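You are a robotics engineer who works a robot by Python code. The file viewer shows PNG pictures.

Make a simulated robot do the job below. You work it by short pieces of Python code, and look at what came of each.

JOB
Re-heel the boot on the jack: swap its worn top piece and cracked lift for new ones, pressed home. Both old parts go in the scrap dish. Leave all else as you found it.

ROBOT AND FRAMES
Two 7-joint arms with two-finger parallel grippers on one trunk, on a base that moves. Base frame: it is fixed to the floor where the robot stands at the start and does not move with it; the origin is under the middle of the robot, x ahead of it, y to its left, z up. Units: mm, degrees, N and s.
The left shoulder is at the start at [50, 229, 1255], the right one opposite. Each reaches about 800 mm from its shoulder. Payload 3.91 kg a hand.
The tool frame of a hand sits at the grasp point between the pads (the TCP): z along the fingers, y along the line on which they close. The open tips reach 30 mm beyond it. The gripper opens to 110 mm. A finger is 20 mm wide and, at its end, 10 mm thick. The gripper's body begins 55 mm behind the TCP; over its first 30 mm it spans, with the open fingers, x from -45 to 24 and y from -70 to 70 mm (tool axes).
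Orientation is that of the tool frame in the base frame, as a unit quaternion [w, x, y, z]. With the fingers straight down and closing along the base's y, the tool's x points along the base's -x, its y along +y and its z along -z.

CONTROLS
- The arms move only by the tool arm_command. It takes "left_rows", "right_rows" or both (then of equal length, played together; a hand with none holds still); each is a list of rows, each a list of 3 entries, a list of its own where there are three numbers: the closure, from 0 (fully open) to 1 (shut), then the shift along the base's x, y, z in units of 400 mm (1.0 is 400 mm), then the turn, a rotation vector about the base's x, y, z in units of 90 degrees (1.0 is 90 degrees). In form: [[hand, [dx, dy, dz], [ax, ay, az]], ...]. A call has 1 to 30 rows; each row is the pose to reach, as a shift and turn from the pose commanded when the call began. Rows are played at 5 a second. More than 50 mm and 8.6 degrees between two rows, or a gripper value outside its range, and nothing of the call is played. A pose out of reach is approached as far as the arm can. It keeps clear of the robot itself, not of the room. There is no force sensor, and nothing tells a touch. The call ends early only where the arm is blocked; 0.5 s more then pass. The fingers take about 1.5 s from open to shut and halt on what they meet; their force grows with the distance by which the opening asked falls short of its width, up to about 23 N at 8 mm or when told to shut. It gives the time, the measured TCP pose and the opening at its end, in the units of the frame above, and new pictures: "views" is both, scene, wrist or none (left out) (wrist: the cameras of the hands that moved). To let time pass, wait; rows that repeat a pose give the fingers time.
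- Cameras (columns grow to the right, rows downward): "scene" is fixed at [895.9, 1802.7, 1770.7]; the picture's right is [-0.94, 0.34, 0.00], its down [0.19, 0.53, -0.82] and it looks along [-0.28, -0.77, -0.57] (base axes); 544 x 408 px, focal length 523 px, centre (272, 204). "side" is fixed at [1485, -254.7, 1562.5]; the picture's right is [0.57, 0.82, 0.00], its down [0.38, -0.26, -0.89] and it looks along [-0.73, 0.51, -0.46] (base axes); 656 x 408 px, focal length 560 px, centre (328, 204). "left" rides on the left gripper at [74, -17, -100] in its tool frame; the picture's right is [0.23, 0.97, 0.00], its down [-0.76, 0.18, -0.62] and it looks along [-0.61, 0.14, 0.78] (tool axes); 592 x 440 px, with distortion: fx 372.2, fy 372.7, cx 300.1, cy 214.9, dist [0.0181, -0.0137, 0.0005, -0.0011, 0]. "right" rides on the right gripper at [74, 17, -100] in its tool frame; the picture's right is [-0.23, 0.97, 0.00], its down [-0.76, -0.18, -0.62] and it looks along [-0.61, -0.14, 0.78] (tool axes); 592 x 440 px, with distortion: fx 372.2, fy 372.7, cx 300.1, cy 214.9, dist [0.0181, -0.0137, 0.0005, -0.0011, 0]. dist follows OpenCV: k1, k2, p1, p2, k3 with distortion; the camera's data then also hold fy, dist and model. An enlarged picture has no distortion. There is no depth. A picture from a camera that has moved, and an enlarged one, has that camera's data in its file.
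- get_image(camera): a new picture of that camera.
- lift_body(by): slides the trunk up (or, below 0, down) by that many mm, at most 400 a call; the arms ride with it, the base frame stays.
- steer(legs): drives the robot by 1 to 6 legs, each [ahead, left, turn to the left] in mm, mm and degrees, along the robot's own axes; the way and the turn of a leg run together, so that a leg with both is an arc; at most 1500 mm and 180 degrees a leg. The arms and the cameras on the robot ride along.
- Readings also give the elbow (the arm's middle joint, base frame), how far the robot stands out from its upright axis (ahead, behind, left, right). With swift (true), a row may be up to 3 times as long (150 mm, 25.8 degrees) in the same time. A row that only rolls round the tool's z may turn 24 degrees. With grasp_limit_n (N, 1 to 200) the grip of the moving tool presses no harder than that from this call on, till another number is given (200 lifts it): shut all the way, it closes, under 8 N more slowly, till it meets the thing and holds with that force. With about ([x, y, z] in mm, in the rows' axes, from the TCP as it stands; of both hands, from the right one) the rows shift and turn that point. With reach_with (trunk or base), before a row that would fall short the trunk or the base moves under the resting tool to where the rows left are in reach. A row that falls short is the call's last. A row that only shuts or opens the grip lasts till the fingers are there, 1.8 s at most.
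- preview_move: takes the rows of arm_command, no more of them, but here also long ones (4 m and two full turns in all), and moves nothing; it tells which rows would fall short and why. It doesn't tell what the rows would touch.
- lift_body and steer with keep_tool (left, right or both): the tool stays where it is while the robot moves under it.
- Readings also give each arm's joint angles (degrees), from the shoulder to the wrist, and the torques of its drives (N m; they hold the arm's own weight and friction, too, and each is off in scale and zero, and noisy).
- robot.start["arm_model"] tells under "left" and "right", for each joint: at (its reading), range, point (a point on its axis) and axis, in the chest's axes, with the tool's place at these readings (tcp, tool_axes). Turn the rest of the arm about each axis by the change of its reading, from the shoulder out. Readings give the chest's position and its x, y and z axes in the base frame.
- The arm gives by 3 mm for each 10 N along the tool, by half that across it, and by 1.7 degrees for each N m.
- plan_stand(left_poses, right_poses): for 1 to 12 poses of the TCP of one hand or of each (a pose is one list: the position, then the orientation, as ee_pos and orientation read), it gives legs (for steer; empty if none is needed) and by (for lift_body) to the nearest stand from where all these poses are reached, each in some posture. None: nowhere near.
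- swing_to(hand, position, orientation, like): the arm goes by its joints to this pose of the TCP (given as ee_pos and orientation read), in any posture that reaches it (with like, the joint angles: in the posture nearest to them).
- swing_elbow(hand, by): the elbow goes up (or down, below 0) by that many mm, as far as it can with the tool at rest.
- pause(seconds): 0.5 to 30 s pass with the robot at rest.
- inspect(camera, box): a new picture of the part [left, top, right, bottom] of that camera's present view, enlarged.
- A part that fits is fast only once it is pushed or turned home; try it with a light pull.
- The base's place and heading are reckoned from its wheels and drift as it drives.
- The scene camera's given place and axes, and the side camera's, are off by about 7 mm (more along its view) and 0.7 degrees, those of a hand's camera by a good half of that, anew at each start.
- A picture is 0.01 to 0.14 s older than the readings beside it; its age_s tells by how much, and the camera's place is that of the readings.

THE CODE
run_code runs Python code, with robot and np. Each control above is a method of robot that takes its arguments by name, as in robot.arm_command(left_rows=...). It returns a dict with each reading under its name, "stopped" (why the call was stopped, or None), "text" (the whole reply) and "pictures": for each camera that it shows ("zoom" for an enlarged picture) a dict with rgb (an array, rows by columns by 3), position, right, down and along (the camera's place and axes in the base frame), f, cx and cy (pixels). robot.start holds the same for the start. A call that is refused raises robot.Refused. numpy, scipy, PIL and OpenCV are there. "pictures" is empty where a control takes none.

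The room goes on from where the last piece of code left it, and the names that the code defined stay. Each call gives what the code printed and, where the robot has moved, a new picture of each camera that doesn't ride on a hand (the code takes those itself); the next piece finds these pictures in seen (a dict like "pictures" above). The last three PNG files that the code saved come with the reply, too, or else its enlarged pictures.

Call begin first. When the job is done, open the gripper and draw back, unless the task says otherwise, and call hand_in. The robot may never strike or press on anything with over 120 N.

Request:
begin()

```text
The code runs in /workdir/runs/start0.
clock: 0.0
left_ee_pos: [376.2, 464.9, 1227.7]
left_orientation: [0.0, 0.0, 1.0, -0.001]
left_width: 109.8
left_joint angles: [-3.8, 115.7, 11.2, 97.2, 116.3, -93.1, 11.4]
left_joint torques: [6.1, 11.38, 5.15, -2.45, -0.02, -0.05, -0.1]
left_elbow: [78.3, 507.6, 1389.8]
right_ee_pos: [349.4, 47.1, 1200.7]
right_orientation: [0.0, 0.0, 1.0, -0.001]
right_width: 110.0
right_joint angles: [106.5, 7.7, -81.8, 98.4, -72.1, 97.6, -86.9]
right_joint torques: [11.05, 1.36, 6.84, -2.08, 0.03, 0.13, 0.17]
right_elbow: [347.5, -251.3, 1347.1]
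trunk travel left (down, up): [-475.0, 28.0]
robot x, y, heading: [-1.2, 2.1, -0.4]
stands out: [420.0, 295.0, 572.0, 301.0]
chest position: [0.2, -0.7, 1255.0]
chest axes: [[1.0, 0.0, 0.0], [0.0, 1.0, 0.0], [0.0, 0.0, 1.0]]
at 0 s; pictures: scene, side
```

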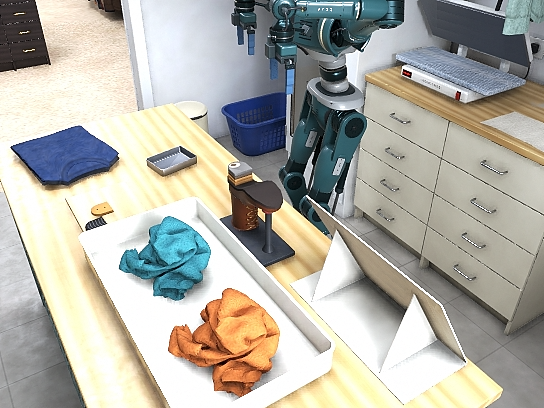

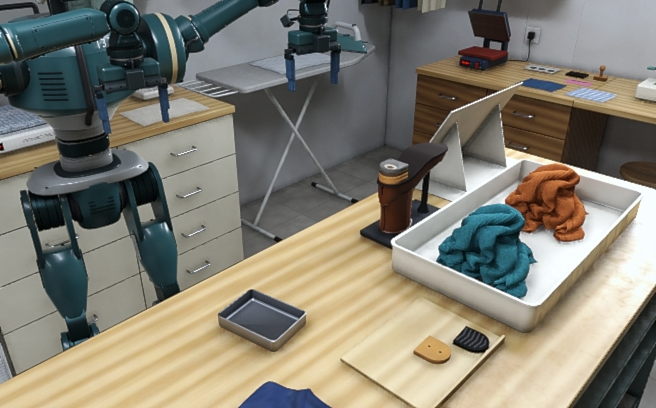

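```python
from PIL import Image
import json
print(robot.start.keys())
print(json.dumps(robot.start['arm_model'],default=str))
def save(p,name):
    Image.fromarray(np.asarray(p['rgb']).astype(np.uint8)).save(name)
r=robot.inspect(camera='side',box=[350,125,470,225]); z1=r['pictures']['zoom']; save(z1,'a.png')
print({k:v for k,v in z1.items() if k!='rgb'}, z1['rgb'].shape)
r=robot.inspect(camera='side',box=[395,305,505,385]); z2=r['pictures']['zoom']; save(z2,'b.png')
r=robot.inspect(camera='scene',box=[205,150,315,270]); z3=r['pictures']['zoom']; save(z3,'c.png')
```

```text
dict_keys(['stopped', 'text', 'clock', 'left_ee_pos', 'left_orientation', 'left_width', 'left_joint angles', 'left_joint torques', 'left_elbow', 'right_ee_pos', 'right_orientation', 'right_width', 'right_joint angles', 'right_joint torques', 'right_elbow', 'trunk travel left (down, up)', 'robot x, y, heading', 'stands out', 'chest position', 'chest axes', 'pictures', 'arm_model'])
{"left": {"at": [-3.78, 115.68, 11.22, 97.21, 116.34, -93.15, 11.41], "range": [[-66.0, 170.0], [-23.0, 147.0], [-147.0, 147.0], [2.0, 144.0], [-164.0, 164.0], [-115.0, 115.0], [-172.0, 172.0]], "point": [[50.0, 164.6, 0.0], [50.0, 229.0, 0.0], [52.7, 312.8, 40.2], [78.7, 506.7, 136.3], [175.7, 505.5, 150.4], [375.4, 465.3, 161.7], [375.4, 465.3, 106.7]], "axis": [[0.0, -1.0, 0.0], [0.9978, 0.0, -0.0659], [-0.0286, -0.9012, -0.4325], [0.1359, 0.4251, -0.8949], [-0.9789, 0.1967, -0.0552], [-0.1971, -0.9804, 0.0002], [-0.0003, 0.0003, 1.0]], "slides": [false, false, false, false, false, false, false], "tcp": [375.4, 465.3, -28.3], "tool_axes": [[-1.0, -0.0008, -0.0003], [-0.0008, 1.0, -0.0003], [0.0003, -0.0003, -1.0]]}, "right": {"at": [106.52, 7.69, -81.79, 98.38, -72.12, 97.56, -86.92], "range": [[-66.0, 170.0], [-23.0, 147.0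], [-147.0, 147.0], [2.0, 144.0], [-164.0, 164.0], [-115.0, 115.0], [-172.0, 172.0]], "point": [[50.0, -164.6, 0.0], [50.0, -229.0, 0.0], [138.4, -241.4, 26.2], [346.3, -250.8, 90.9], [360.2, -155.6, 109.6], [349.4, 46.3, 136.4], [349.4, 46.3, 81.4]], "axis": [[0.0, -1.0, 0.0], [0.2844, 0.0, -0.9587], [0.9501, -0.1338, 0.2818], [-0.2998, -0.1415, 0.9435], [-0.053, 0.9899, 0.1316], [-0.9986, -0.0535, 0.0001], [-0.0001, 0.0, -1.0]], "slides": [false, false, false, false, false, false, false], "tcp": [349.4, 46.3, -53.6], "tool_axes": [[-1.0, 0.0001, 0.0001], [0.0001, 1.0, 0.0], [-0.0001, 0.0, -1.0]]}}
{'position': array([1485. , -254.7, 1562.5]), 'right': array([0.5684, 0.8227, 0.    ]), 'down': array([ 0.3755, -0.2595, -0.8897]), 'along': array([-0.732 ,  0.5058, -0.4565]), 'f': 2286.8, 'cx': -6.6, 'cy': 322.3, 'age_s': 0.044} (408, 656, 3)
at 0 s; pictures: a.png, b.png, c.png
```

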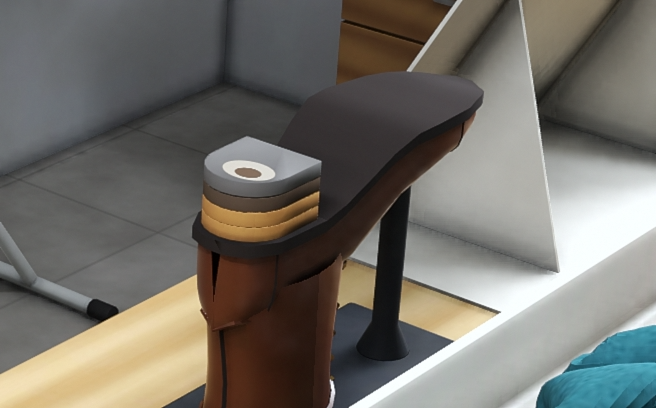

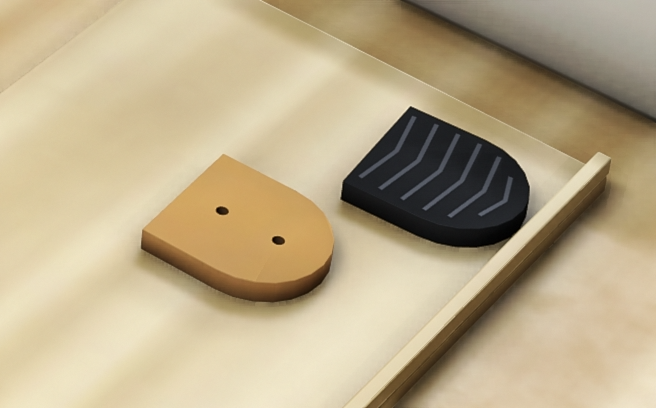

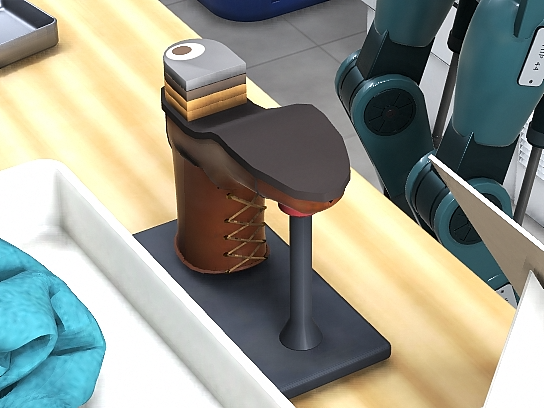

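```python
import cv2
from scipy.spatial.transform import Rotation as Rot
def ray(p,u,v):
    if 'dist' in p and p.get('dist') is not None:
        K=np.array([[p['f'],0,p['cx']],[0,p.get('fy',p['f']),p['cy']],[0,0,1]])
        x,y=cv2.undistortPoints(np.array([[[u,v]]],float),K,np.array(p['dist'],float))[0,0]
    else:
        x=(u-p['cx'])/p['f']; y=(v-p['cy'])/p['f']
    d=np.array(p['along'])+x*np.array(p['right'])+y*np.array(p['down'])
    return np.array(p['position'],float),d/np.linalg.norm(d)
def tri(obs):
    A=np.zeros((3,3));b=np.zeros(3);rs=[ray(*o) for o in obs]
    for o,d in rs:
        M=np.eye(3)-np.outer(d,d);A+=M;b+=M@o
    X=np.linalg.solve(A,b)
    return X,[round(float(np.linalg.norm(np.cross(X-o,d))),1) for o,d in rs]
def onz(p,u,v,z):
    o,d=ray(p,u,v);return o+d*(z-o[2])/d[2]
def proj(p,X):
    X=np.atleast_2d(X)-np.array(p['position'])
    c=np.stack([X@np.array(p['right']),X@np.array(p['down']),X@np.array(p['along'])],1)
    if 'dist' in p and p.get('dist') is not None:
        K=np.array([[p['f'],0,p['cx']],[0,p.get('fy',p['f']),p['cy']],[0,0,1]])
        return cv2.projectPoints(c,np.zeros(3),np.zeros(3),K,np.array(p['dist'],float))[0][:,0]
    return np.stack([p['cx']+p['f']*c[:,0]/c[:,2],p['cy']+p['f']*c[:,1]/c[:,2]],1)
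np.set_printoptions(precision=1,suppress=True,linewidth=150)
S=robot.start['pictures']
print('wear spot',tri([(z1,248,173),(z3,181,50)]))
print('corner +x',tri([(z1,321,160),(z3,187,80)]))
print('corner -x',tri([(z1,247,137),(z3,246,63)]))
print('post base',tri([(z1,384,350),(z3,301,338)]))
r=robot.inspect(camera='scene',box=[55,180,145,250]); z4=r['pictures']['zoom']; save(z4,'a.png')
r=robot.inspect(camera='scene',box=[130,130,215,190]); z5=r['pictures']['zoom']; save(z5,'b.png')
r=robot.inspect(camera='side',box=[200,275,330,360]); z6=r['pictures']['zoom']; save(z6,'c.png')
```

```text
wear spot (array([ 560.3,  567.4, 1027.7]), [3.1, 3.1])
corner +x (array([ 569.7,  615.6, 1027.8]), [2.8, 2.8])
corner -x (array([ 515.9,  604.2, 1026.6]), [3.0, 3.0])
post base (array([515.9, 738. , 839.8]), [3.8, 3.8])
at 0 s; pictures: a.png, b.png, c.png
```

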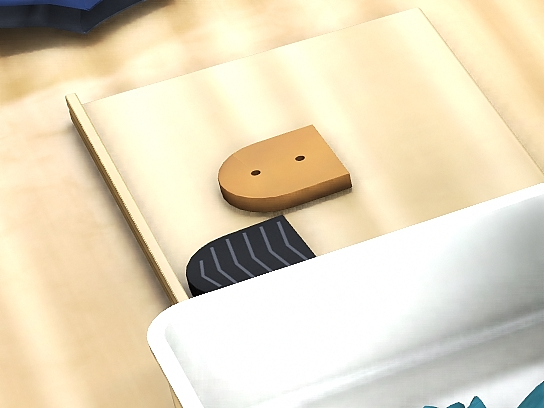

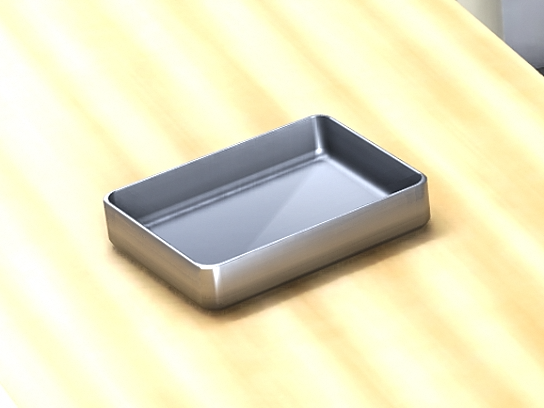

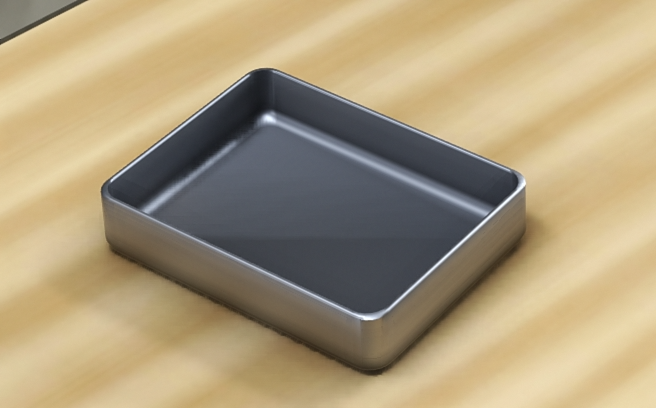

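```python
print('lift hole1',tri([(z2,222,210),(z4,300,158)]))
print('lift hole2',tri([(z2,279,240),(z4,256,173)]))
print('lift c1',tri([(z2,142,231),(z4,313,125)]))
print('lift c2',tri([(z2,224,154),(z4,350,174)]))
print('top c1',tri([(z2,342,181),(z4,283,215)]))
for a,b in [((103,190),(320,116)),((262,69),(425,178)),((524,180),(209,267)),((371,317),(106,198))]:
    print('dish',tri([(z6,*a),(z5,*b)]))
for a in [(411,107),(529,195),(480,228)]: print(onz(z2,*a,848))
for c in ['left','right']:
    r=robot.get_image(camera=c); save(r['pictures'][c],c+'.png'); print({k:v for k,v in r['pictures'][c].items() if k!='rgb'})
```

```text
lift hole1 (array([924.4, 368.9, 839.3]), [4.7, 4.7])
lift hole2 (array([947.7, 375.1, 839.1]), [4.7, 4.7])
lift c1 (array([915. , 337.6, 838.3]), [4.6, 4.6])
lift c2 (array([901.1, 392.1, 838.5]), [4.5, 4.5])
top c1 (array([937.6, 418. , 838.4]), [4.7, 4.7])
dish (array([626.1,  75.3, 850.9]), [4.8, 4.8])
dish (array([586.8, 169.5, 851.3]), [3.9, 3.9])
dish (array([717.8, 224. , 850.3]), [3.6, 3.6])
dish (array([757.1, 128.6, 850.3]), [4.7, 4.7])
[924.4 462.2 848. ]
[984.  460.6 848. ]
[985.9 432.1 848. ]
{'position': array([ 302. ,  447.6, 1327.6]), 'right': array([-0.2,  1. ,  0. ]), 'down': array([0.8, 0.2, 0.6]), 'along': array([ 0.6,  0.1, -0.8]), 'f': 372.2, 'cx': 300.1, 'cy': 214.9, 'fy': 372.7, 'dist': array([ 0., -0.,  0., -0.,  0.]), 'model': 'radial', 'age_s': 0.03}
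{'position': array([ 276.4,   62.9, 1300.7]), 'right': array([ 0.2,  1. , -0. ]), 'down': array([ 0.8, -0.2,  0.6]), 'along': array([ 0.6, -0.1, -0.8]), 'f': 372.2, 'cx': 300.1, 'cy': 214.9, 'fy': 372.7, 'dist': array([ 0., -0.,  0., -0.,  0.]), 'model': 'radial', 'age_s': 0.057}
at 0 s; pictures: left.png, right.png
```

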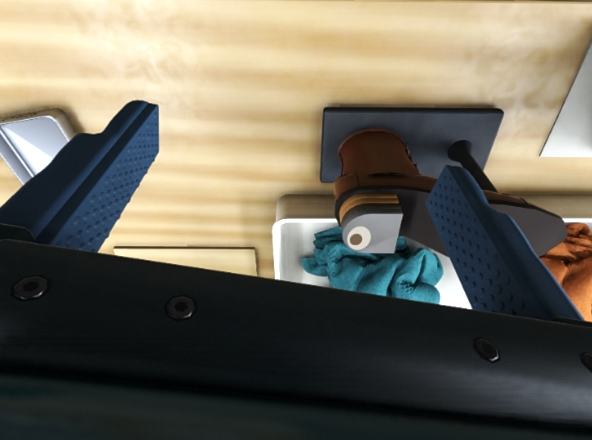

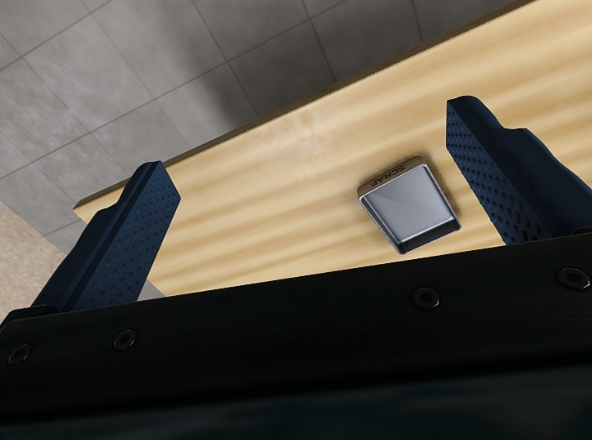

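```python
np.set_printoptions(precision=3,suppress=True,linewidth=150)
L0=robot.get_image(camera='left')['pictures']['left'];R0=robot.get_image(camera='right')['pictures']['right']
zt=822
print('near edge R',onz(R0,165,162,zt),onz(R0,530,2,zt),onz(R0,76,208,zt))
print('near edge side',onz(S['side'],0,385,zt),onz(S['side'],375,195,zt))
print('far edge side',onz(S['side'],560,407,zt),onz(S['side'],655,270,zt))
print('scene corners',onz(S['scene'],172,104,zt),onz(S['scene'],502,390,zt),onz(S['scene'],0,185,zt),onz(S['scene'],85,400,zt))
print('board',[onz(S['side'],*a,828) for a in [(341,358),(420,298),(503,336),(425,404)]])
print('tray',[onz(S['scene'],*a,890) for a in [(80,235),(196,197),(333,345)]])
def q_down(yaw):
    R=Rot.from_euler('z',yaw,degrees=True)*Rot.from_quat([0,1,0,0])
    x,y,z,w=R.as_quat();return [w,x,y,z]
for h in ['left_poses','right_poses']:
    for P in [[935,372,840]+q_down(14),[545,590,1020]+q_down(-76),[545,590,1020]+q_down(14),[545,590,1020]+q_down(104),[670,150,870]+q_down(14)]:
        r=robot.plan_stand(**{h:[P]}); print(h,P[:3],r['text'])
save(robot.get_image(camera='scene')['pictures']['scene'],'a.png')
```

```text
near edge R [ 504.673 -195.487  822.   ] [408.171 297.848 822.   ] [ 550.611 -372.51   822.   ]
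near edge side [ 545.83  -313.872  822.   ] [328.961 714.774 822.   ]
far edge side [1141.976  460.711  822.   ] [1015.083 1005.554  822.   ]
scene corners [ 574.518 -370.221  822.   ] [ 206.229 1326.056  822.   ] [1248.695   91.844  822.   ] [1033.733 1050.182  822.   ]
board [array([839.886, 220.593, 828.   ]), array([786.855, 469.624, 828.   ]), array([970.98 , 518.975, 828.   ]), array([1010.833,  272.55 ,  828.   ])]
tray [array([1002.914,  564.774,  890.   ]), array([662.459, 490.58 , 890.   ]), array([ 518.193, 1145.968,  890.   ])]
left_poses [935, 372, 840] legs: [[225.0, 150.0, 0.0], [0.0, 0.0, -60.0]]
by: -200.0
left_poses [545, 590, 1020] legs: [[150.0, 75.0, 0.0]]
by: 0.0
left_poses [545, 590, 1020] legs: [[150.0, 75.0, 0.0]]
by: 0.0
left_poses [545, 590, 1020] legs: [[150.0, 75.0, 0.0]]
by: 0.0
left_poses [670, 150, 870] legs: [[150.0, 0.0, 0.0]]
by: -100.0
right_poses [935, 372, 840] legs: [[225.0, 225.0, 0.0], [0.0, 0.0, 90.0]]
by: -300.0
right_poses [545, 590, 1020] legs: [[150.0, 450.0, 0.0], [0.0, 0.0, 15.0]]
by: 0.0
right_poses [545, 590, 1020] legs: [[150.0, 450.0, 0.0], [0.0, 0.0, 15.0]]
by: 0.0
right_poses [545, 590, 1020] legs: [[150.0, 450.0, 0.0], [0.0, 0.0, 15.0]]
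by: 0.0
right_poses [670, 150, 870] legs: [[225.0, 150.0, 0.0]]
by: -100.0
at 0 s; pictures: scene, side, a.png
```

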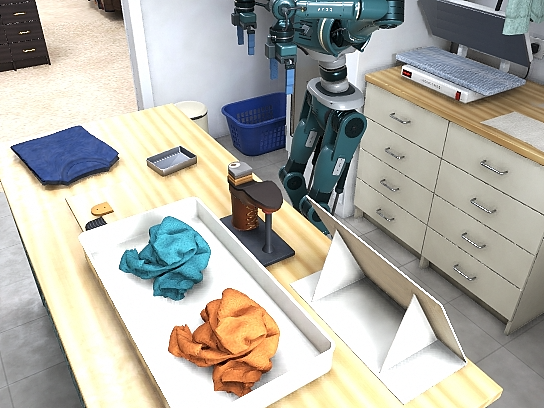

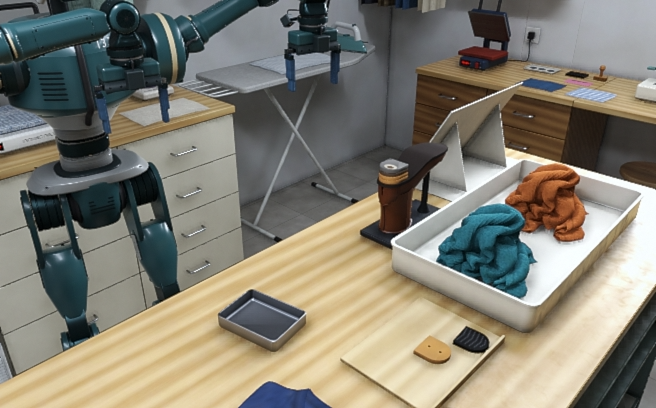

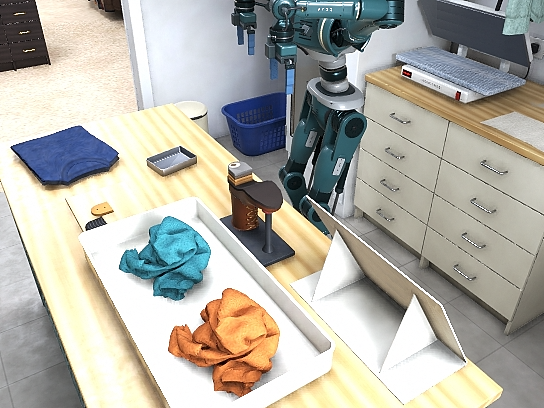

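```python
save(robot.inspect(camera='scene',box=[220,60,420,260])['pictures']['zoom'],'a.png')
save(robot.inspect(camera='side',box=[0,130,300,400])['pictures']['zoom'],'b.png')
save(robot.inspect(camera='left',box=[320,170,430,270])['pictures']['zoom'],'c.png')
print(robot.start['text'])
```

```text
clock: 0.0
left_ee_pos: [376.2, 464.9, 1227.7]
left_orientation: [0.0, 0.0, 1.0, -0.001]
left_width: 109.8
left_joint angles: [-3.8, 115.7, 11.2, 97.2, 116.3, -93.1, 11.4]
left_joint torques: [6.1, 11.38, 5.15, -2.45, -0.02, -0.05, -0.1]
left_elbow: [78.3, 507.6, 1389.8]
right_ee_pos: [349.4, 47.1, 1200.7]
right_orientation: [0.0, 0.0, 1.0, -0.001]
right_width: 110.0
right_joint angles: [106.5, 7.7, -81.8, 98.4, -72.1, 97.6, -86.9]
right_joint torques: [11.05, 1.36, 6.84, -2.08, 0.03, 0.13, 0.17]
right_elbow: [347.5, -251.3, 1347.1]
trunk travel left (down, up): [-475.0, 28.0]
robot x, y, heading: [-1.2, 2.1, -0.4]
stands out: [420.0, 295.0, 572.0, 301.0]
chest position: [0.2, -0.7, 1255.0]
chest axes: [[1.0, 0.0, 0.0], [0.0, 1.0, 0.0], [0.0, 0.0, 1.0]]
at 0 s; pictures: a.png, b.png, c.png
```

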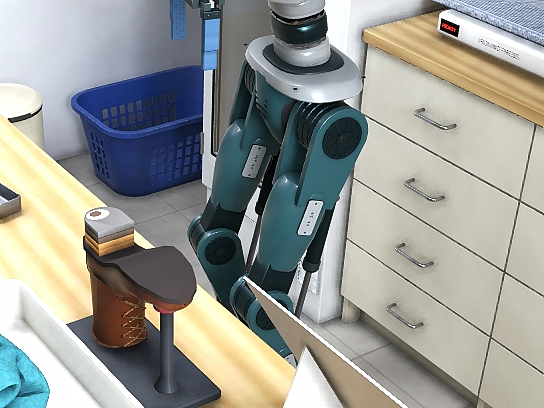

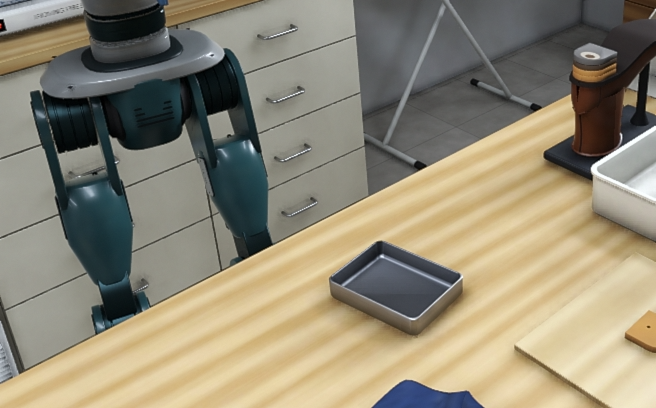

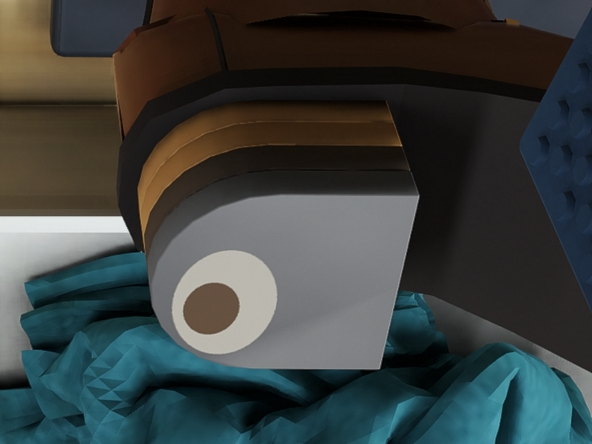

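```python
TH=12.2
U=np.array([np.cos(np.radians(TH)),np.sin(np.radians(TH)),0]);V=np.array([-U[1],U[0],0]);Z=np.array([0,0,1.])
def uv(p): p=np.asarray(p); return np.array([p@U,p@V,p[2]])
def xyz(u,v,z): return u*U+v*V+z*Z
state=dict(robot.start)
def upd(r,show=False):
    global state
    for k,v in r.items():
        if k not in('pictures',): state[k]=v
    if r.get('stopped'): print('STOPPED',r['stopped'])
    if show: print(r['text'])
    return r
def drive_to(u,v,hd,**k):
    x,y,h=state['robot x, y, heading']; t=xyz(u,v,0)[:2]-np.array([x,y]); c,s=np.cos(np.radians(h)),np.sin(np.radians(h))
    legs=[]
    if np.linalg.norm(t)>3: legs.append([float(c*t[0]+s*t[1]),float(-s*t[0]+c*t[1]),0])
    if abs(hd-h)>0.5: legs.append([0,0,float(hd-h)])
    return upd(robot.steer(legs=legs,**k),True)
r=drive_to(170,200,TH)
```

```text
clock: 3.8
left_ee_pos: [389.9, 762.2, 1225.5]
left_orientation: [0.0, -0.109, 0.994, -0.001]
left_width: 109.8
left_joint angles: [-3.8, 115.7, 11.2, 97.2, 116.3, -93.1, 11.4]
left_joint torques: [5.68, 11.61, 4.93, -2.82, -0.04, -0.03, -0.05]
left_elbow: [91.9, 741.0, 1393.4]
right_ee_pos: [453.0, 349.5, 1201.3]
right_orientation: [0.0, -0.108, 0.994, 0.001]
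right_width: 110.0
right_joint angles: [106.5, 7.7, -81.8, 98.4, -72.1, 97.6, -86.9]
right_joint torques: [10.53, 1.37, 7.0, -2.23, 0.1, 0.14, 0.14]
right_elbow: [514.3, 60.2, 1346.2]
trunk travel left (down, up): [-475.0, 28.0]
robot x, y, heading: [126.9, 230.5, 12.0]
stands out: [420.0, 295.0, 572.0, 301.0]
chest position: [122.9, 228.8, 1255.5]
chest axes: [[0.9769, 0.2137, 0.0001], [-0.2137, 0.9769, -0.0002], [-0.0001, 0.0002, 1.0]]
at 4 s; pictures: scene, side
```

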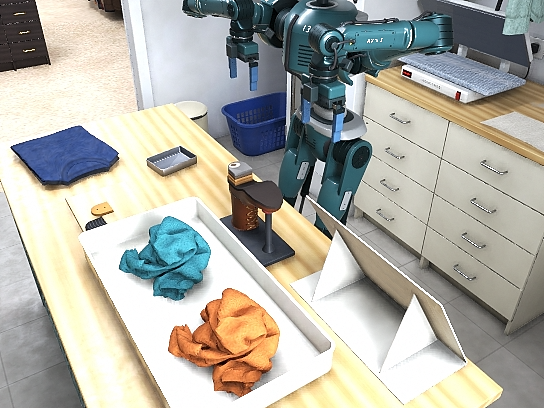

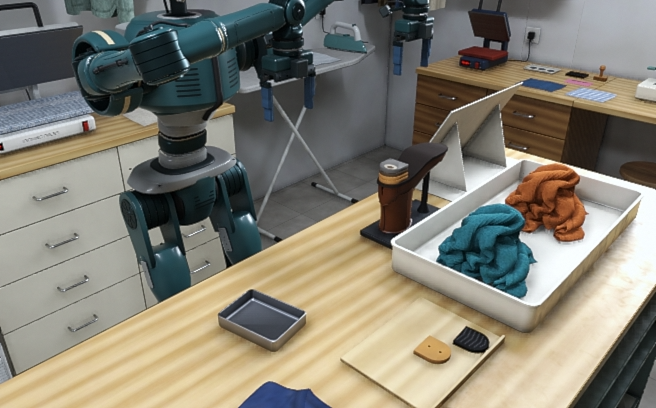

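```python
def Rq(q): return Rot.from_quat([q[1],q[2],q[3],q[0]])
def qR(R): x,y,z,w=R.as_quat(); return [float(w),float(x),float(y),float(z)]
def Rd(yaw,pitch=0,roll=0):
    # yaw relative to table; pitch>0 leans the fingers forward (away from the camera side)
    return Rot.from_euler('z',TH+yaw,degrees=True)*Rot.from_euler('y',-pitch,degrees=True)*Rot.from_euler('x',roll,degrees=True)*Rot.from_quat([0,1,0,0])
def pose(h): return np.array(state[h+'_ee_pos'],float),Rq(state[h+'_orientation'])
grip={'left':0.0,'right':0.0}; cmd={}
def mkrows(h,pts,step=35,astep=7,start=None):
    p0,R0=start if start is not None else pose(h)
    rows=[];pc,Rc=p0,R0
    for p,R in pts:
        p=pc if p is None else np.array(p,float); R=Rc if R is None else R
        rv=(R*Rc.inv()).as_rotvec()
        n=max(1,int(np.ceil(np.linalg.norm(p-pc)/step)),int(np.ceil(np.degrees(np.linalg.norm(rv))/astep)))
        for i in range(1,n+1):
            pi=pc+(p-pc)*i/n; Ri=Rot.from_rotvec(rv*i/n)*Rc
            rows.append([grip[h],list(map(float,(pi-p0)/400)),list(map(float,(Ri*R0.inv()).as_rotvec()/(np.pi/2)))])
        pc,Rc=p,R
    return rows,(pc,Rc)
def rep(h):
    p,R=pose(h); M=R.as_matrix()
    yaw=np.degrees(np.arctan2(-M[:,1]@U,M[:,1]@V))
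    print(h,'uvz',uv(p).round(1),'yaw %.1f'%yaw,'zdir',uv(M[:,2]).round(3),'w',state[h+'_width'],'q',state[h+'_joint angles'],'t',state['clock'])
def move(h,pts,step=35,astep=7,usecmd=False,quiet=False,**k):
    rows,end=mkrows(h,pts,step,astep,cmd[h] if usecmd else None)
    assert len(rows)<=30,len(rows)
    r=upd(robot.arm_command(**{h+'_rows':rows},**k)); cmd[h]=end
    e=pose(h)[0]-end[0]
    if np.linalg.norm(e)>4: print('off by',uv(e).round(1)); print(r['text'].split('clock')[0])
    if not quiet: rep(h)
    return r
def prev(h,pts,step=35,astep=7):
    rows,end=mkrows(h,pts,step,astep); r=robot.preview_move(**{h+'_rows':rows}); print(r['text']); return r
def cam(c): return robot.get_image(camera=c)['pictures'][c]
def zoom(c,box): return robot.inspect(camera=c,box=[int(round(b)) for b in box])['pictures']['zoom']
prev('right',[(xyz(480,-60,1150),Rd(0))])
prev('left',[(xyz(657,461,1200),Rd(-90)),(xyz(657,461,1100),None)])
```

```text
every row is in reach
every row is in reach
at 4 s; pictures: scene, side
```

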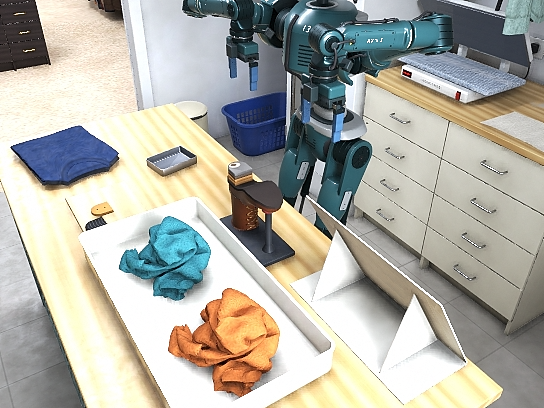

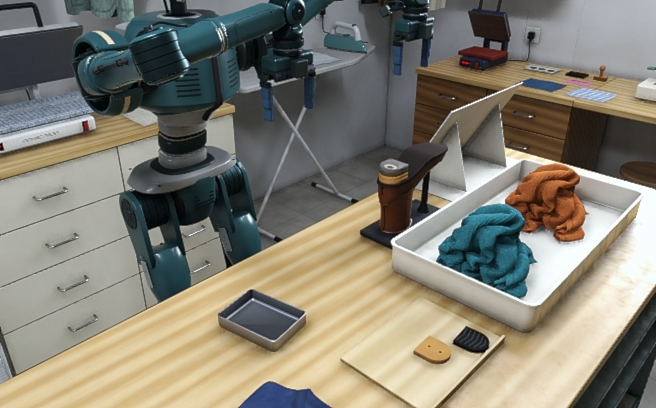

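```python
move('right',[(xyz(480,-60,1150),Rd(0))])
move('left',[(xyz(620,461,1200),Rd(0)),(xyz(620,461,1110),None)])
A1=cam('left');save(A1,'a.png')
move('left',[(xyz(657,480,1110),Rd(-90))])
A2=cam('left');save(A2,'b.png')
```

```text
right uvz [ 480.4  -61.8 1150.9] yaw 0.3 zdir [ 0.     0.002 -1.   ] w 110.0 q [96.3, 71.2, -78.1, 134.0, -75.8, 101.3, -115.6] t 6.1
left uvz [ 620.6  461.3 1110.6] yaw -0.1 zdir [-0.004  0.002 -1.   ] w 109.8 q [-45.8, 137.4, 37.0, 104.1, 117.8, -66.5, 40.2] t 8.6
left uvz [ 657.6  480.2 1110.3] yaw -90.3 zdir [ 0.004 -0.005 -1.   ] w 109.8 q [-56.6, 133.5, 49.6, 94.5, 112.0, -74.2, -53.4] t 11.6
at 12 s; pictures: scene, side, a.png, b.png
```

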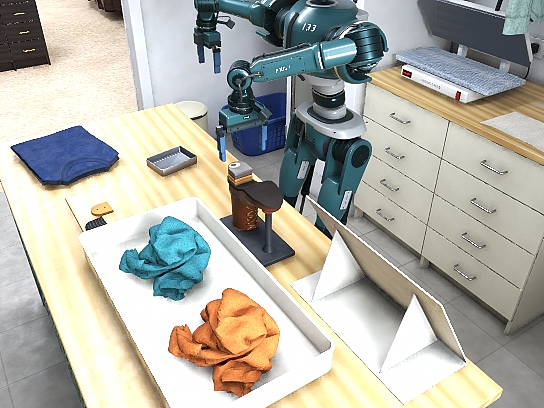

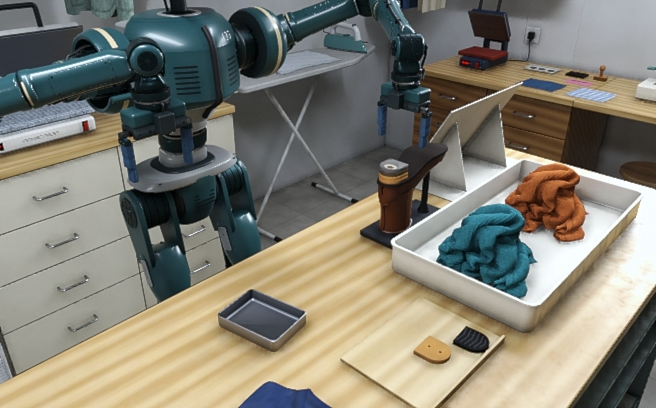

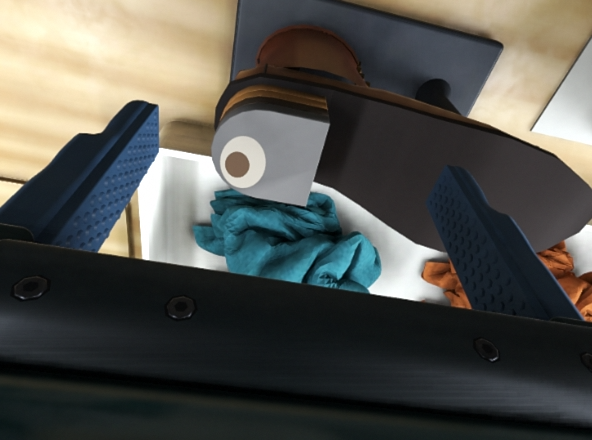

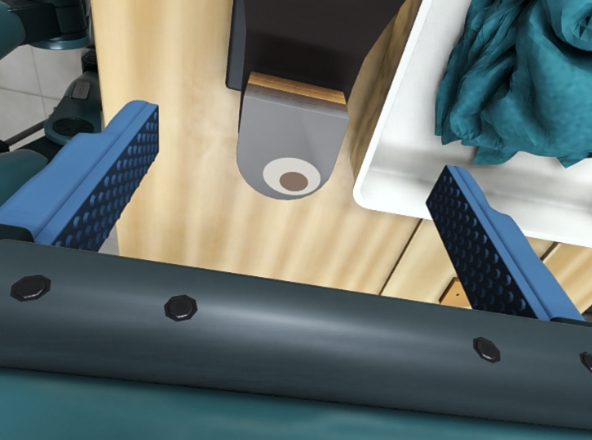

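```python
def zoomat(c,X,half=70):
    p=cam(c); u,v=proj(p,X)[0]; H,W=p['rgb'].shape[:2]
    hw=half*W/H
    u=np.clip(u,hw,W-hw); v=np.clip(v,half,H-half)
    z=zoom(c,[u-hw,v-half,u+hw,v+half])
    if c in('left','right'): z['tcp']=pose(c)
    return z
def grid(ps,name,cols=2):
    ims=[np.asarray(p['rgb'] if isinstance(p,dict) else p).astype(np.uint8) for p in ps]
    h=max(i.shape[0] for i in ims);w=max(i.shape[1] for i in ims);rows=(len(ims)+cols-1)//cols
    G=np.zeros((rows*h,cols*w,3),np.uint8)
    for k,i in enumerate(ims): G[k//cols*h:k//cols*h+i.shape[0],k%cols*w:k%cols*w+i.shape[1]]=i
    Image.fromarray(G).save(name)
X,e=tri([(A1,237,164),(A2,294,181)]);print(uv(X),e)
X,e=tri([(A1,329,124),(A2,245,95)]);print(uv(X),e)
X,e=tri([(A1,306,206),(A2,348,118)]);print(uv(X),e)
H0=xyz(655,460,1025)
cal=[zoomat('left',H0,80)]
for (u,v,z,yaw) in [(655,470,1075,-90),(640,470,1100,-45),(635,460,1085,0),(645,445,1100,45),(655,440,1085,90)]:
    move('left',[(xyz(u,v,z),Rd(yaw))]); cal.append(zoomat('left',H0,90))
grid(cal[:4],'a.png');grid(cal[4:],'b.png')
```

```text
[ 662.927  432.796 1024.116] [1.0, 1.0]
[ 627.404  478.086 1023.754] [1.0, 1.0]
[ 682.137  478.662 1025.815] [0.6, 0.6]
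left uvz [ 653.8  470.  1076.1] yaw -89.4 zdir [ 0.  0. -1.] w 109.8 q [-60.0, 135.0, 48.1, 95.8, 110.1, -69.6, -50.2] t 12.5
left uvz [ 639.4  469.  1098.8] yaw -45.0 zdir [ 0.004 -0.002 -1.   ] w 109.8 q [-52.5, 135.3, 43.0, 99.4, 113.9, -69.0, -5.7] t 14.4
left uvz [ 635.7  461.6 1086.1] yaw -0.3 zdir [-0.004 -0.004 -1.   ] w 109.8 q [-50.7, 138.8, 37.6, 100.6, 116.9, -63.9, 39.0] t 16.3
left uvz [ 643.9  445.6 1099.2] yaw 45.3 zdir [ 0.  0. -1.] w 109.8 q [-51.2, 141.2, 40.3, 98.5, 118.3, -65.9, 85.6] t 18.2
left uvz [ 655.8  437.5 1085.7] yaw 90.1 zdir [-0.003  0.003 -1.   ] w 109.8 q [-54.9, 143.0, 41.7, 95.6, 117.6, -65.1, 130.2] t 20.1
at 20 s; pictures: scene, side, a.png, b.png
```

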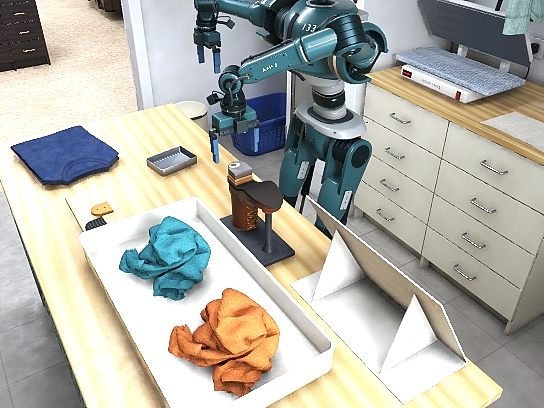

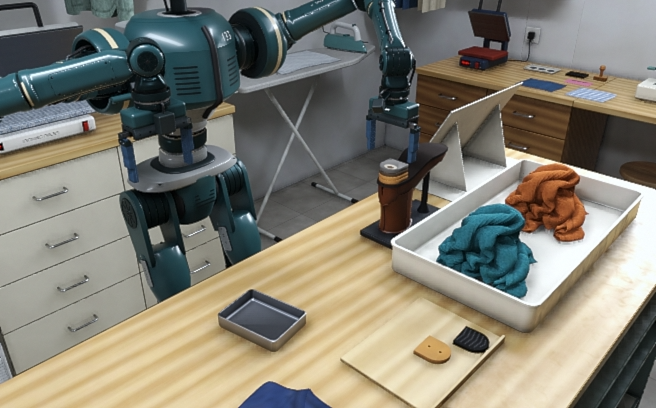

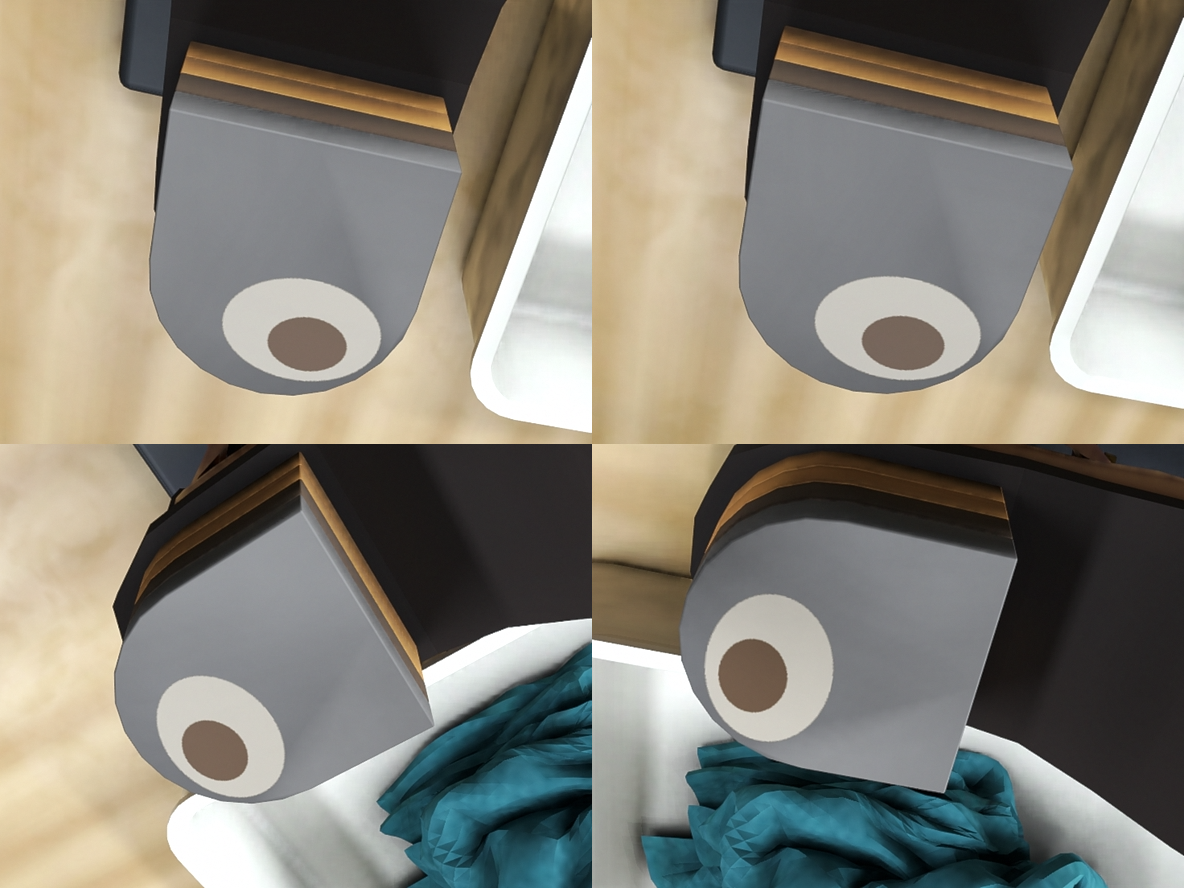

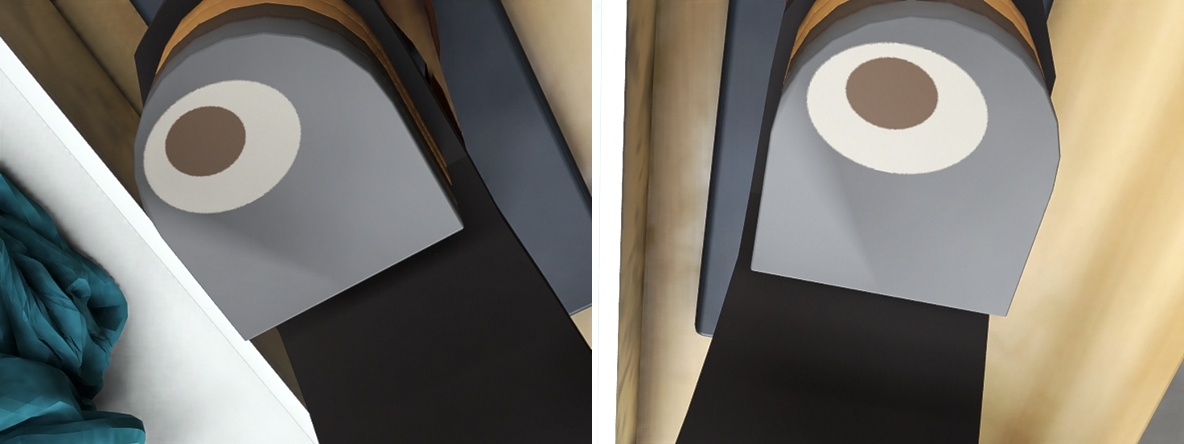

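```python
move('left',[(xyz(640,455,1095),Rd(0))])
move('left',[(xyz(600,455,1075),Rd(0,35))]); cal.append(zoomat('left',xyz(650,455,1015),100))
move('left',[(xyz(655,470,1105),Rd(-45,10)),(xyz(655,500,1085),Rd(-90,25))]); cal.append(zoomat('left',xyz(655,465,1015),100))
grid(cal[6:],'a.png')
move('left',[(xyz(655,470,1095),Rd(-90,0))])
```

```text
left uvz [ 639.9  456.2 1093.8] yaw -0.4 zdir [-0.001 -0.008 -1.   ] w 109.8 q [-57.5, 134.3, 50.0, 99.4, 110.6, -72.0, 42.1] t 23.1
left uvz [ 600.3  456.3 1074.2] yaw 0.2 zdir [ 0.569  0.004 -0.823] w 109.8 q [-49.2, 119.6, 37.0, 133.5, 55.1, -55.2, 82.8] t 24.7
left uvz [ 654.9  498.6 1086.8] yaw -90.4 zdir [ 0.001 -0.426 -0.905] w 109.8 q [-57.5, 124.8, 42.3, 88.9, 135.3, -63.4, -77.8] t 28.2
left uvz [ 655.7  471.8 1094.3] yaw -89.9 zdir [-0.004  0.002 -1.   ] w 109.8 q [-50.9, 140.8, 36.6, 95.2, 120.0, -64.9, -55.0] t 29.5
at 29 s; pictures: scene, side, a.png
```

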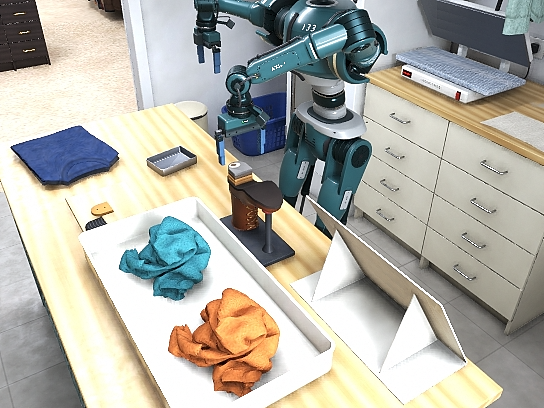

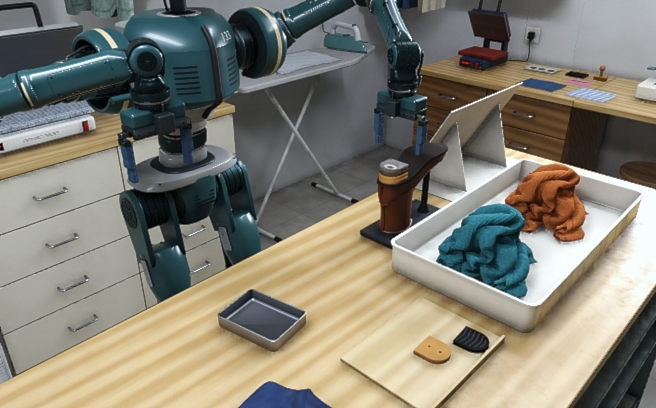

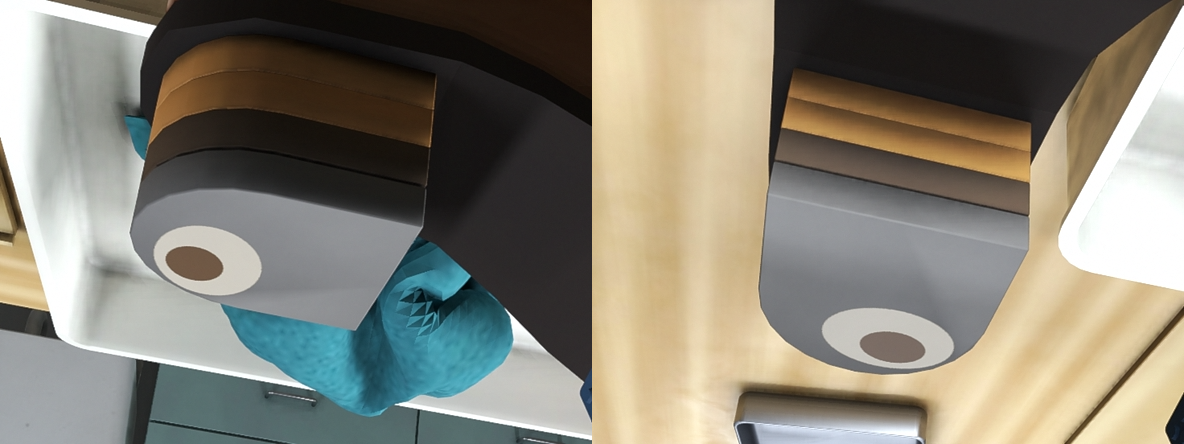

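```python
from scipy.optimize import least_squares
obs=[[(307,344),(170,109),(461,173)],[(311,343),(171,98),(480,169)],[(215,306),(301,67),(433,280)],[(161,231),(425,115),(353,349)],[(205,141),(463,228),(245,340)],[(300,93),(414,316),(160,270)],[(194,263),(423,226),(356,330)],[(300,347),(175,193),(436,250)]]
def corr(p,m):
    t,R=p['tcp']; q=dict(p); dR=R*Rot.from_rotvec(np.radians(m[3:6]))*R.inv()
    q['position']=np.array(p['position'])+R.apply(m[:3])
    for k in('right','down','along'): q[k]=dR.apply(np.array(p[k]))
    return q
def res(x):
    m=x[:6];P=x[6:15].reshape(3,3);out=[m[:3]/3,m[3:]/0.4]
    for i,(p,o) in enumerate(zip(cal,obs)):
        d=x[15+6*i:21+6*i]; q=corr(p,m)
        dR=Rot.from_rotvec(np.radians(d[3:])); t=p['tcp'][0]
        q['position']=t+dR.apply(q['position']-t)+d[:3]
        for k in('right','down','along'): q[k]=dR.apply(q[k])
        out+= [((proj(q,P)-np.array(o))/1.0).ravel(),d[:3]/0.6,d[3:]/0.15]
    return np.concatenate(out)
x0=np.r_[np.zeros(6),xyz(663,433,1024),xyz(627,478,1024),xyz(682,478,1024),np.zeros(6*len(cal))]
s=least_squares(res,x0); mL=s.x[:6]; print(mL,s.cost); P=s.x[6:15].reshape(3,3); print([uv(p) for p in P]); print(s.x[15:].reshape(-1,6).round(2))
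print(np.sqrt(np.diag(np.linalg.inv(s.jac.T@s.jac)))[:15])
c6,c7=corr(cal[6],mL),corr(cal[7],mL)
def zat(p,px,XY):
    o,d=ray(p,*px); t=((XY[:2]-o[:2])@d[:2])/(d[:2]@d[:2]); return (o+d*t)[2]
print([round(zat(c6,px,P[1]),1) for px in [(423,226),(426,186),(430,148),(433,110),(436,73)]])
print([round(zat(c7,px,P[1]),1) for px in [(175,193),(182,160),(189,127),(196,97),(202,69)]])
print([round(zat(c7,px,P[2]),1) for px in [(436,250),(436,216),(437,183),(438,152),(439,123)]])
```

```text
[-0.182 -1.523  1.539  0.025  0.014  0.099] 11.180377937867618
[array([ 661.953,  432.427, 1024.682]), array([ 626.378,  477.377, 1024.185]), array([ 682.319,  477.501, 1024.56 ])]
[[ 0.34  0.09  0.28 -0.02 -0.04  0.02]
 [-0.45 -0.97  0.13 -0.04  0.05  0.  ]
 [-0.04  0.48  0.61  0.04 -0.06 -0.03]
 [-0.2   0.25 -0.61 -0.02  0.05  0.01]
 [ 0.32 -0.69 -0.33 -0.06 -0.05  0.04]
 [ 0.    0.08  0.09  0.01  0.01 -0.04]
 [ 0.23  0.42  0.59  0.06 -0.03 -0.  ]
 [-0.2   0.33 -0.75  0.05  0.03  0.01]]
[1.513 0.967 2.329 0.224 0.234 0.351 0.357 0.441 1.2   0.545 0.412 1.178 0.46  0.495 1.203]
[np.float64(1023.2), np.float64(1013.6), np.float64(1004.2), np.float64(994.6), np.float64(984.8)]
[np.float64(1025.3), np.float64(1016.1), np.float64(1006.3), np.float64(997.0), np.float64(987.9)]
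[np.float64(1025.8), np.float64(1016.2), np.float64(1006.5), np.float64(996.9), np.float64(987.5)]
at 29 s; pictures: none, as the robot has not moved
```

```python
def setgrip(h,g,**k):
    grip[h]=float(g); r=upd(robot.arm_command(**{h+'_rows':[[grip[h],[0,0,0],[0,0,0]]]},**k)); print(h,'width',state[h+'_width']); return r
def camL():
    p=cam('left'); p['tcp']=pose('left'); return corr(p,mL)
def zoomL(box):
    p=zoom('left',box); p['tcp']=pose('left'); return corr(p,mL)
def totool(p):
    t,R=p['tcp']; q=dict(p); q['position']=R.inv().apply(p['position']-t)
    for k in('right','down','along'): q[k]=R.inv().apply(p[k])
    return q
f0a=zoomL([100,70,220,160]); f0b=zoomL([390,140,510,230])
setgrip('left',1-66/110)
f1=camL()
f1a=zoomL([150,80,270,170]); f1b=zoomL([330,120,450,210])
grid([f0a,f0b,f1a,f1b],'a.png'); save(f1,'b.png')
```

```text
left width 65.7
at 30 s; pictures: scene, side, a.png, b.png
```

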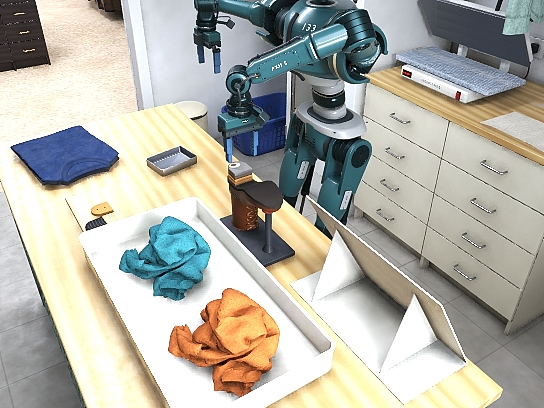

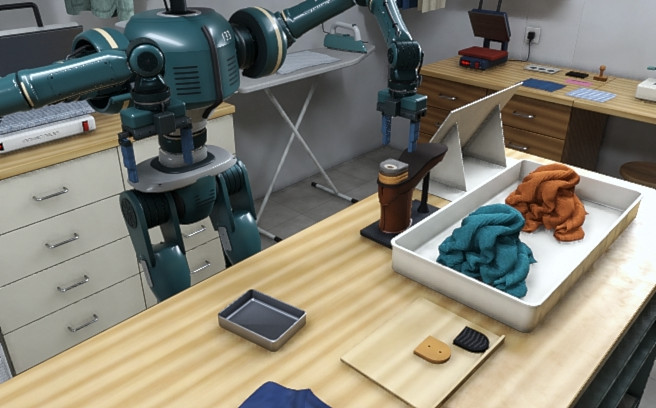

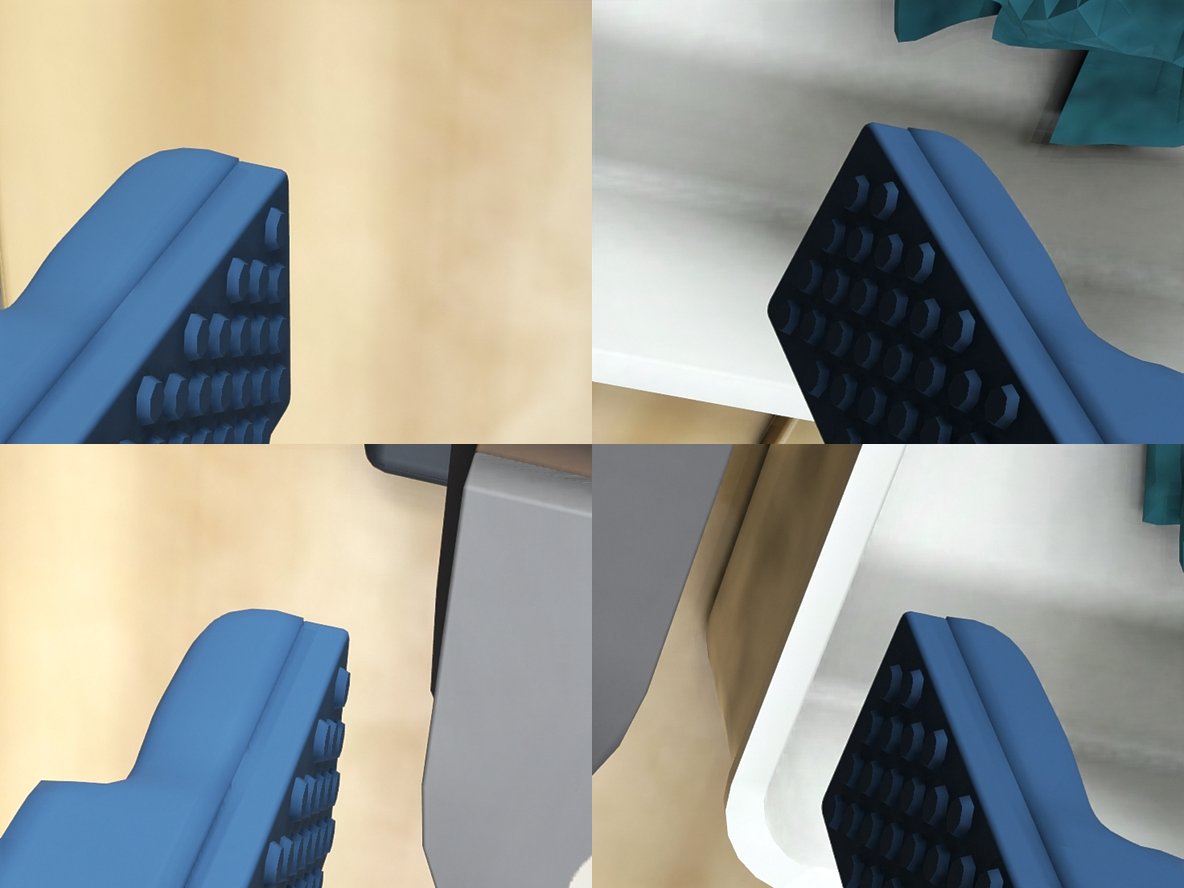

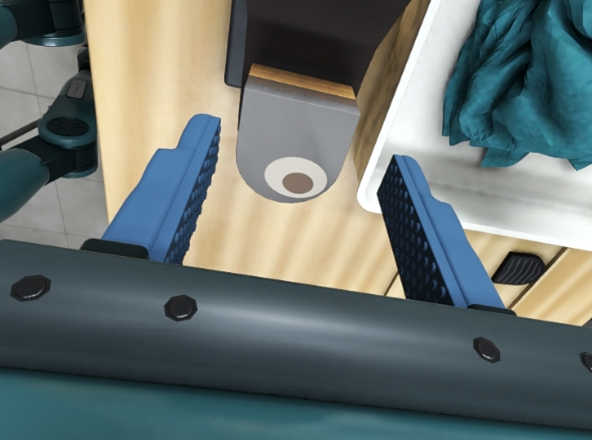

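```python
for p,px in [(f0a,(289,170)),(f0a,(291,402)),(f0b,(276,121)),(f0b,(174,311)),(f1a,(350,186)),(f1b,(314,166)),(f1b,(228,362))]:
    print(onz(totool(p),*px,30).round(1))
c1=corr(cal[1],mL)
print([uv(onz(c1,*px,1024.4)).round(1) for px in [(171,98),(148,256),(148,287),(160,322),(190,356),(230,381),(295,393),(380,360),(412,335),(425,305),(480,169)]])
c5=corr(cal[5],mL)
print([uv(onz(c5,*px,1024.4)).round(1) for px in [(414,316),(463,190),(468,155),(465,120),(450,82),(420,52),(383,28),(340,17),(294,16),(252,29),(215,57),(180,130),(160,270)]])
print('table edge', uv(onz(f1,88,20,822)),uv(onz(f1,107,220,822)))
```

```text
[ 10.3 -56.9  30. ]
[ -9.  -56.7  30. ]
[10.9 54.3 30. ]
[-8.7 54.5 30. ]
[ 11.3 -33.7  30. ]
[11.7 33.  30. ]
[-7.6 33.  30. ]
[array([ 627.1,  478.5, 1024.4]), array([ 627.3,  446.2, 1024.4]), array([ 628.2,  439.1, 1024.4]), array([ 631.7,  431.2, 1024.4]), array([ 639. ,  423.9, 1024.4]), array([ 648.4,  419.2, 1024.4]), array([ 662.6,  419.2, 1024.4]), array([ 677.9,  432.2, 1024.4]), array([ 682.5,  440. , 1024.4]), array([ 682.7,  447.7, 1024.4]), array([ 683. ,  478.4, 1024.4])]
[array([ 626.4,  476.9, 1024.4]), array([ 626.1,  444.8, 1024.4]), array([ 627.7,  437.3, 1024.4]), array([ 630.6,  430.6, 1024.4]), array([ 635.7,  424.2, 1024.4]), array([ 642.7,  420. , 1024.4]), array([ 650.3,  417.4, 1024.4]), array([ 658.2,  417.2, 1024.4]), array([ 666. ,  418.9, 1024.4]), array([ 672.8,  422.8, 1024.4]), array([ 678.3,  429.3, 1024.4]), array([ 682.5,  444.8, 1024.4]), array([ 682.3,  477.5, 1024.4])]
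table edge [469.739 429.064 822.   ] [466.85  191.002 822.   ]
at 30 s; pictures: none, as the robot has not moved
```

```python
HU=654.5
move('left',[(xyz(HU,451,1065),Rd(-90))])
move('left',[(xyz(HU,451,1046.5),Rd(-90))],step=8)
def heelviews(name='a.png',zc=1015,half=34,more=[]):
    a=zoomat('side',xyz(657,456,zc),half); b=zoomat('scene',xyz(657,456,zc+5),half); c=camL()
    grid([a,b,c]+more,name); return a,b,c
hv=heelviews()
```

```text
left uvz [ 653.1  450.4 1063.9] yaw -89.7 zdir [-0.001  0.004 -1.   ] w 65.7 q [-55.4, 142.9, 37.9, 96.1, 117.4, -61.3, -50.8] t 31.2
left uvz [ 654.4  451.9 1045.8] yaw -89.7 zdir [-0.003  0.003 -1.   ] w 65.7 q [-57.6, 143.3, 37.4, 95.6, 116.4, -59.1, -50.5] t 32.2
at 32 s; pictures: scene, side, a.png
```

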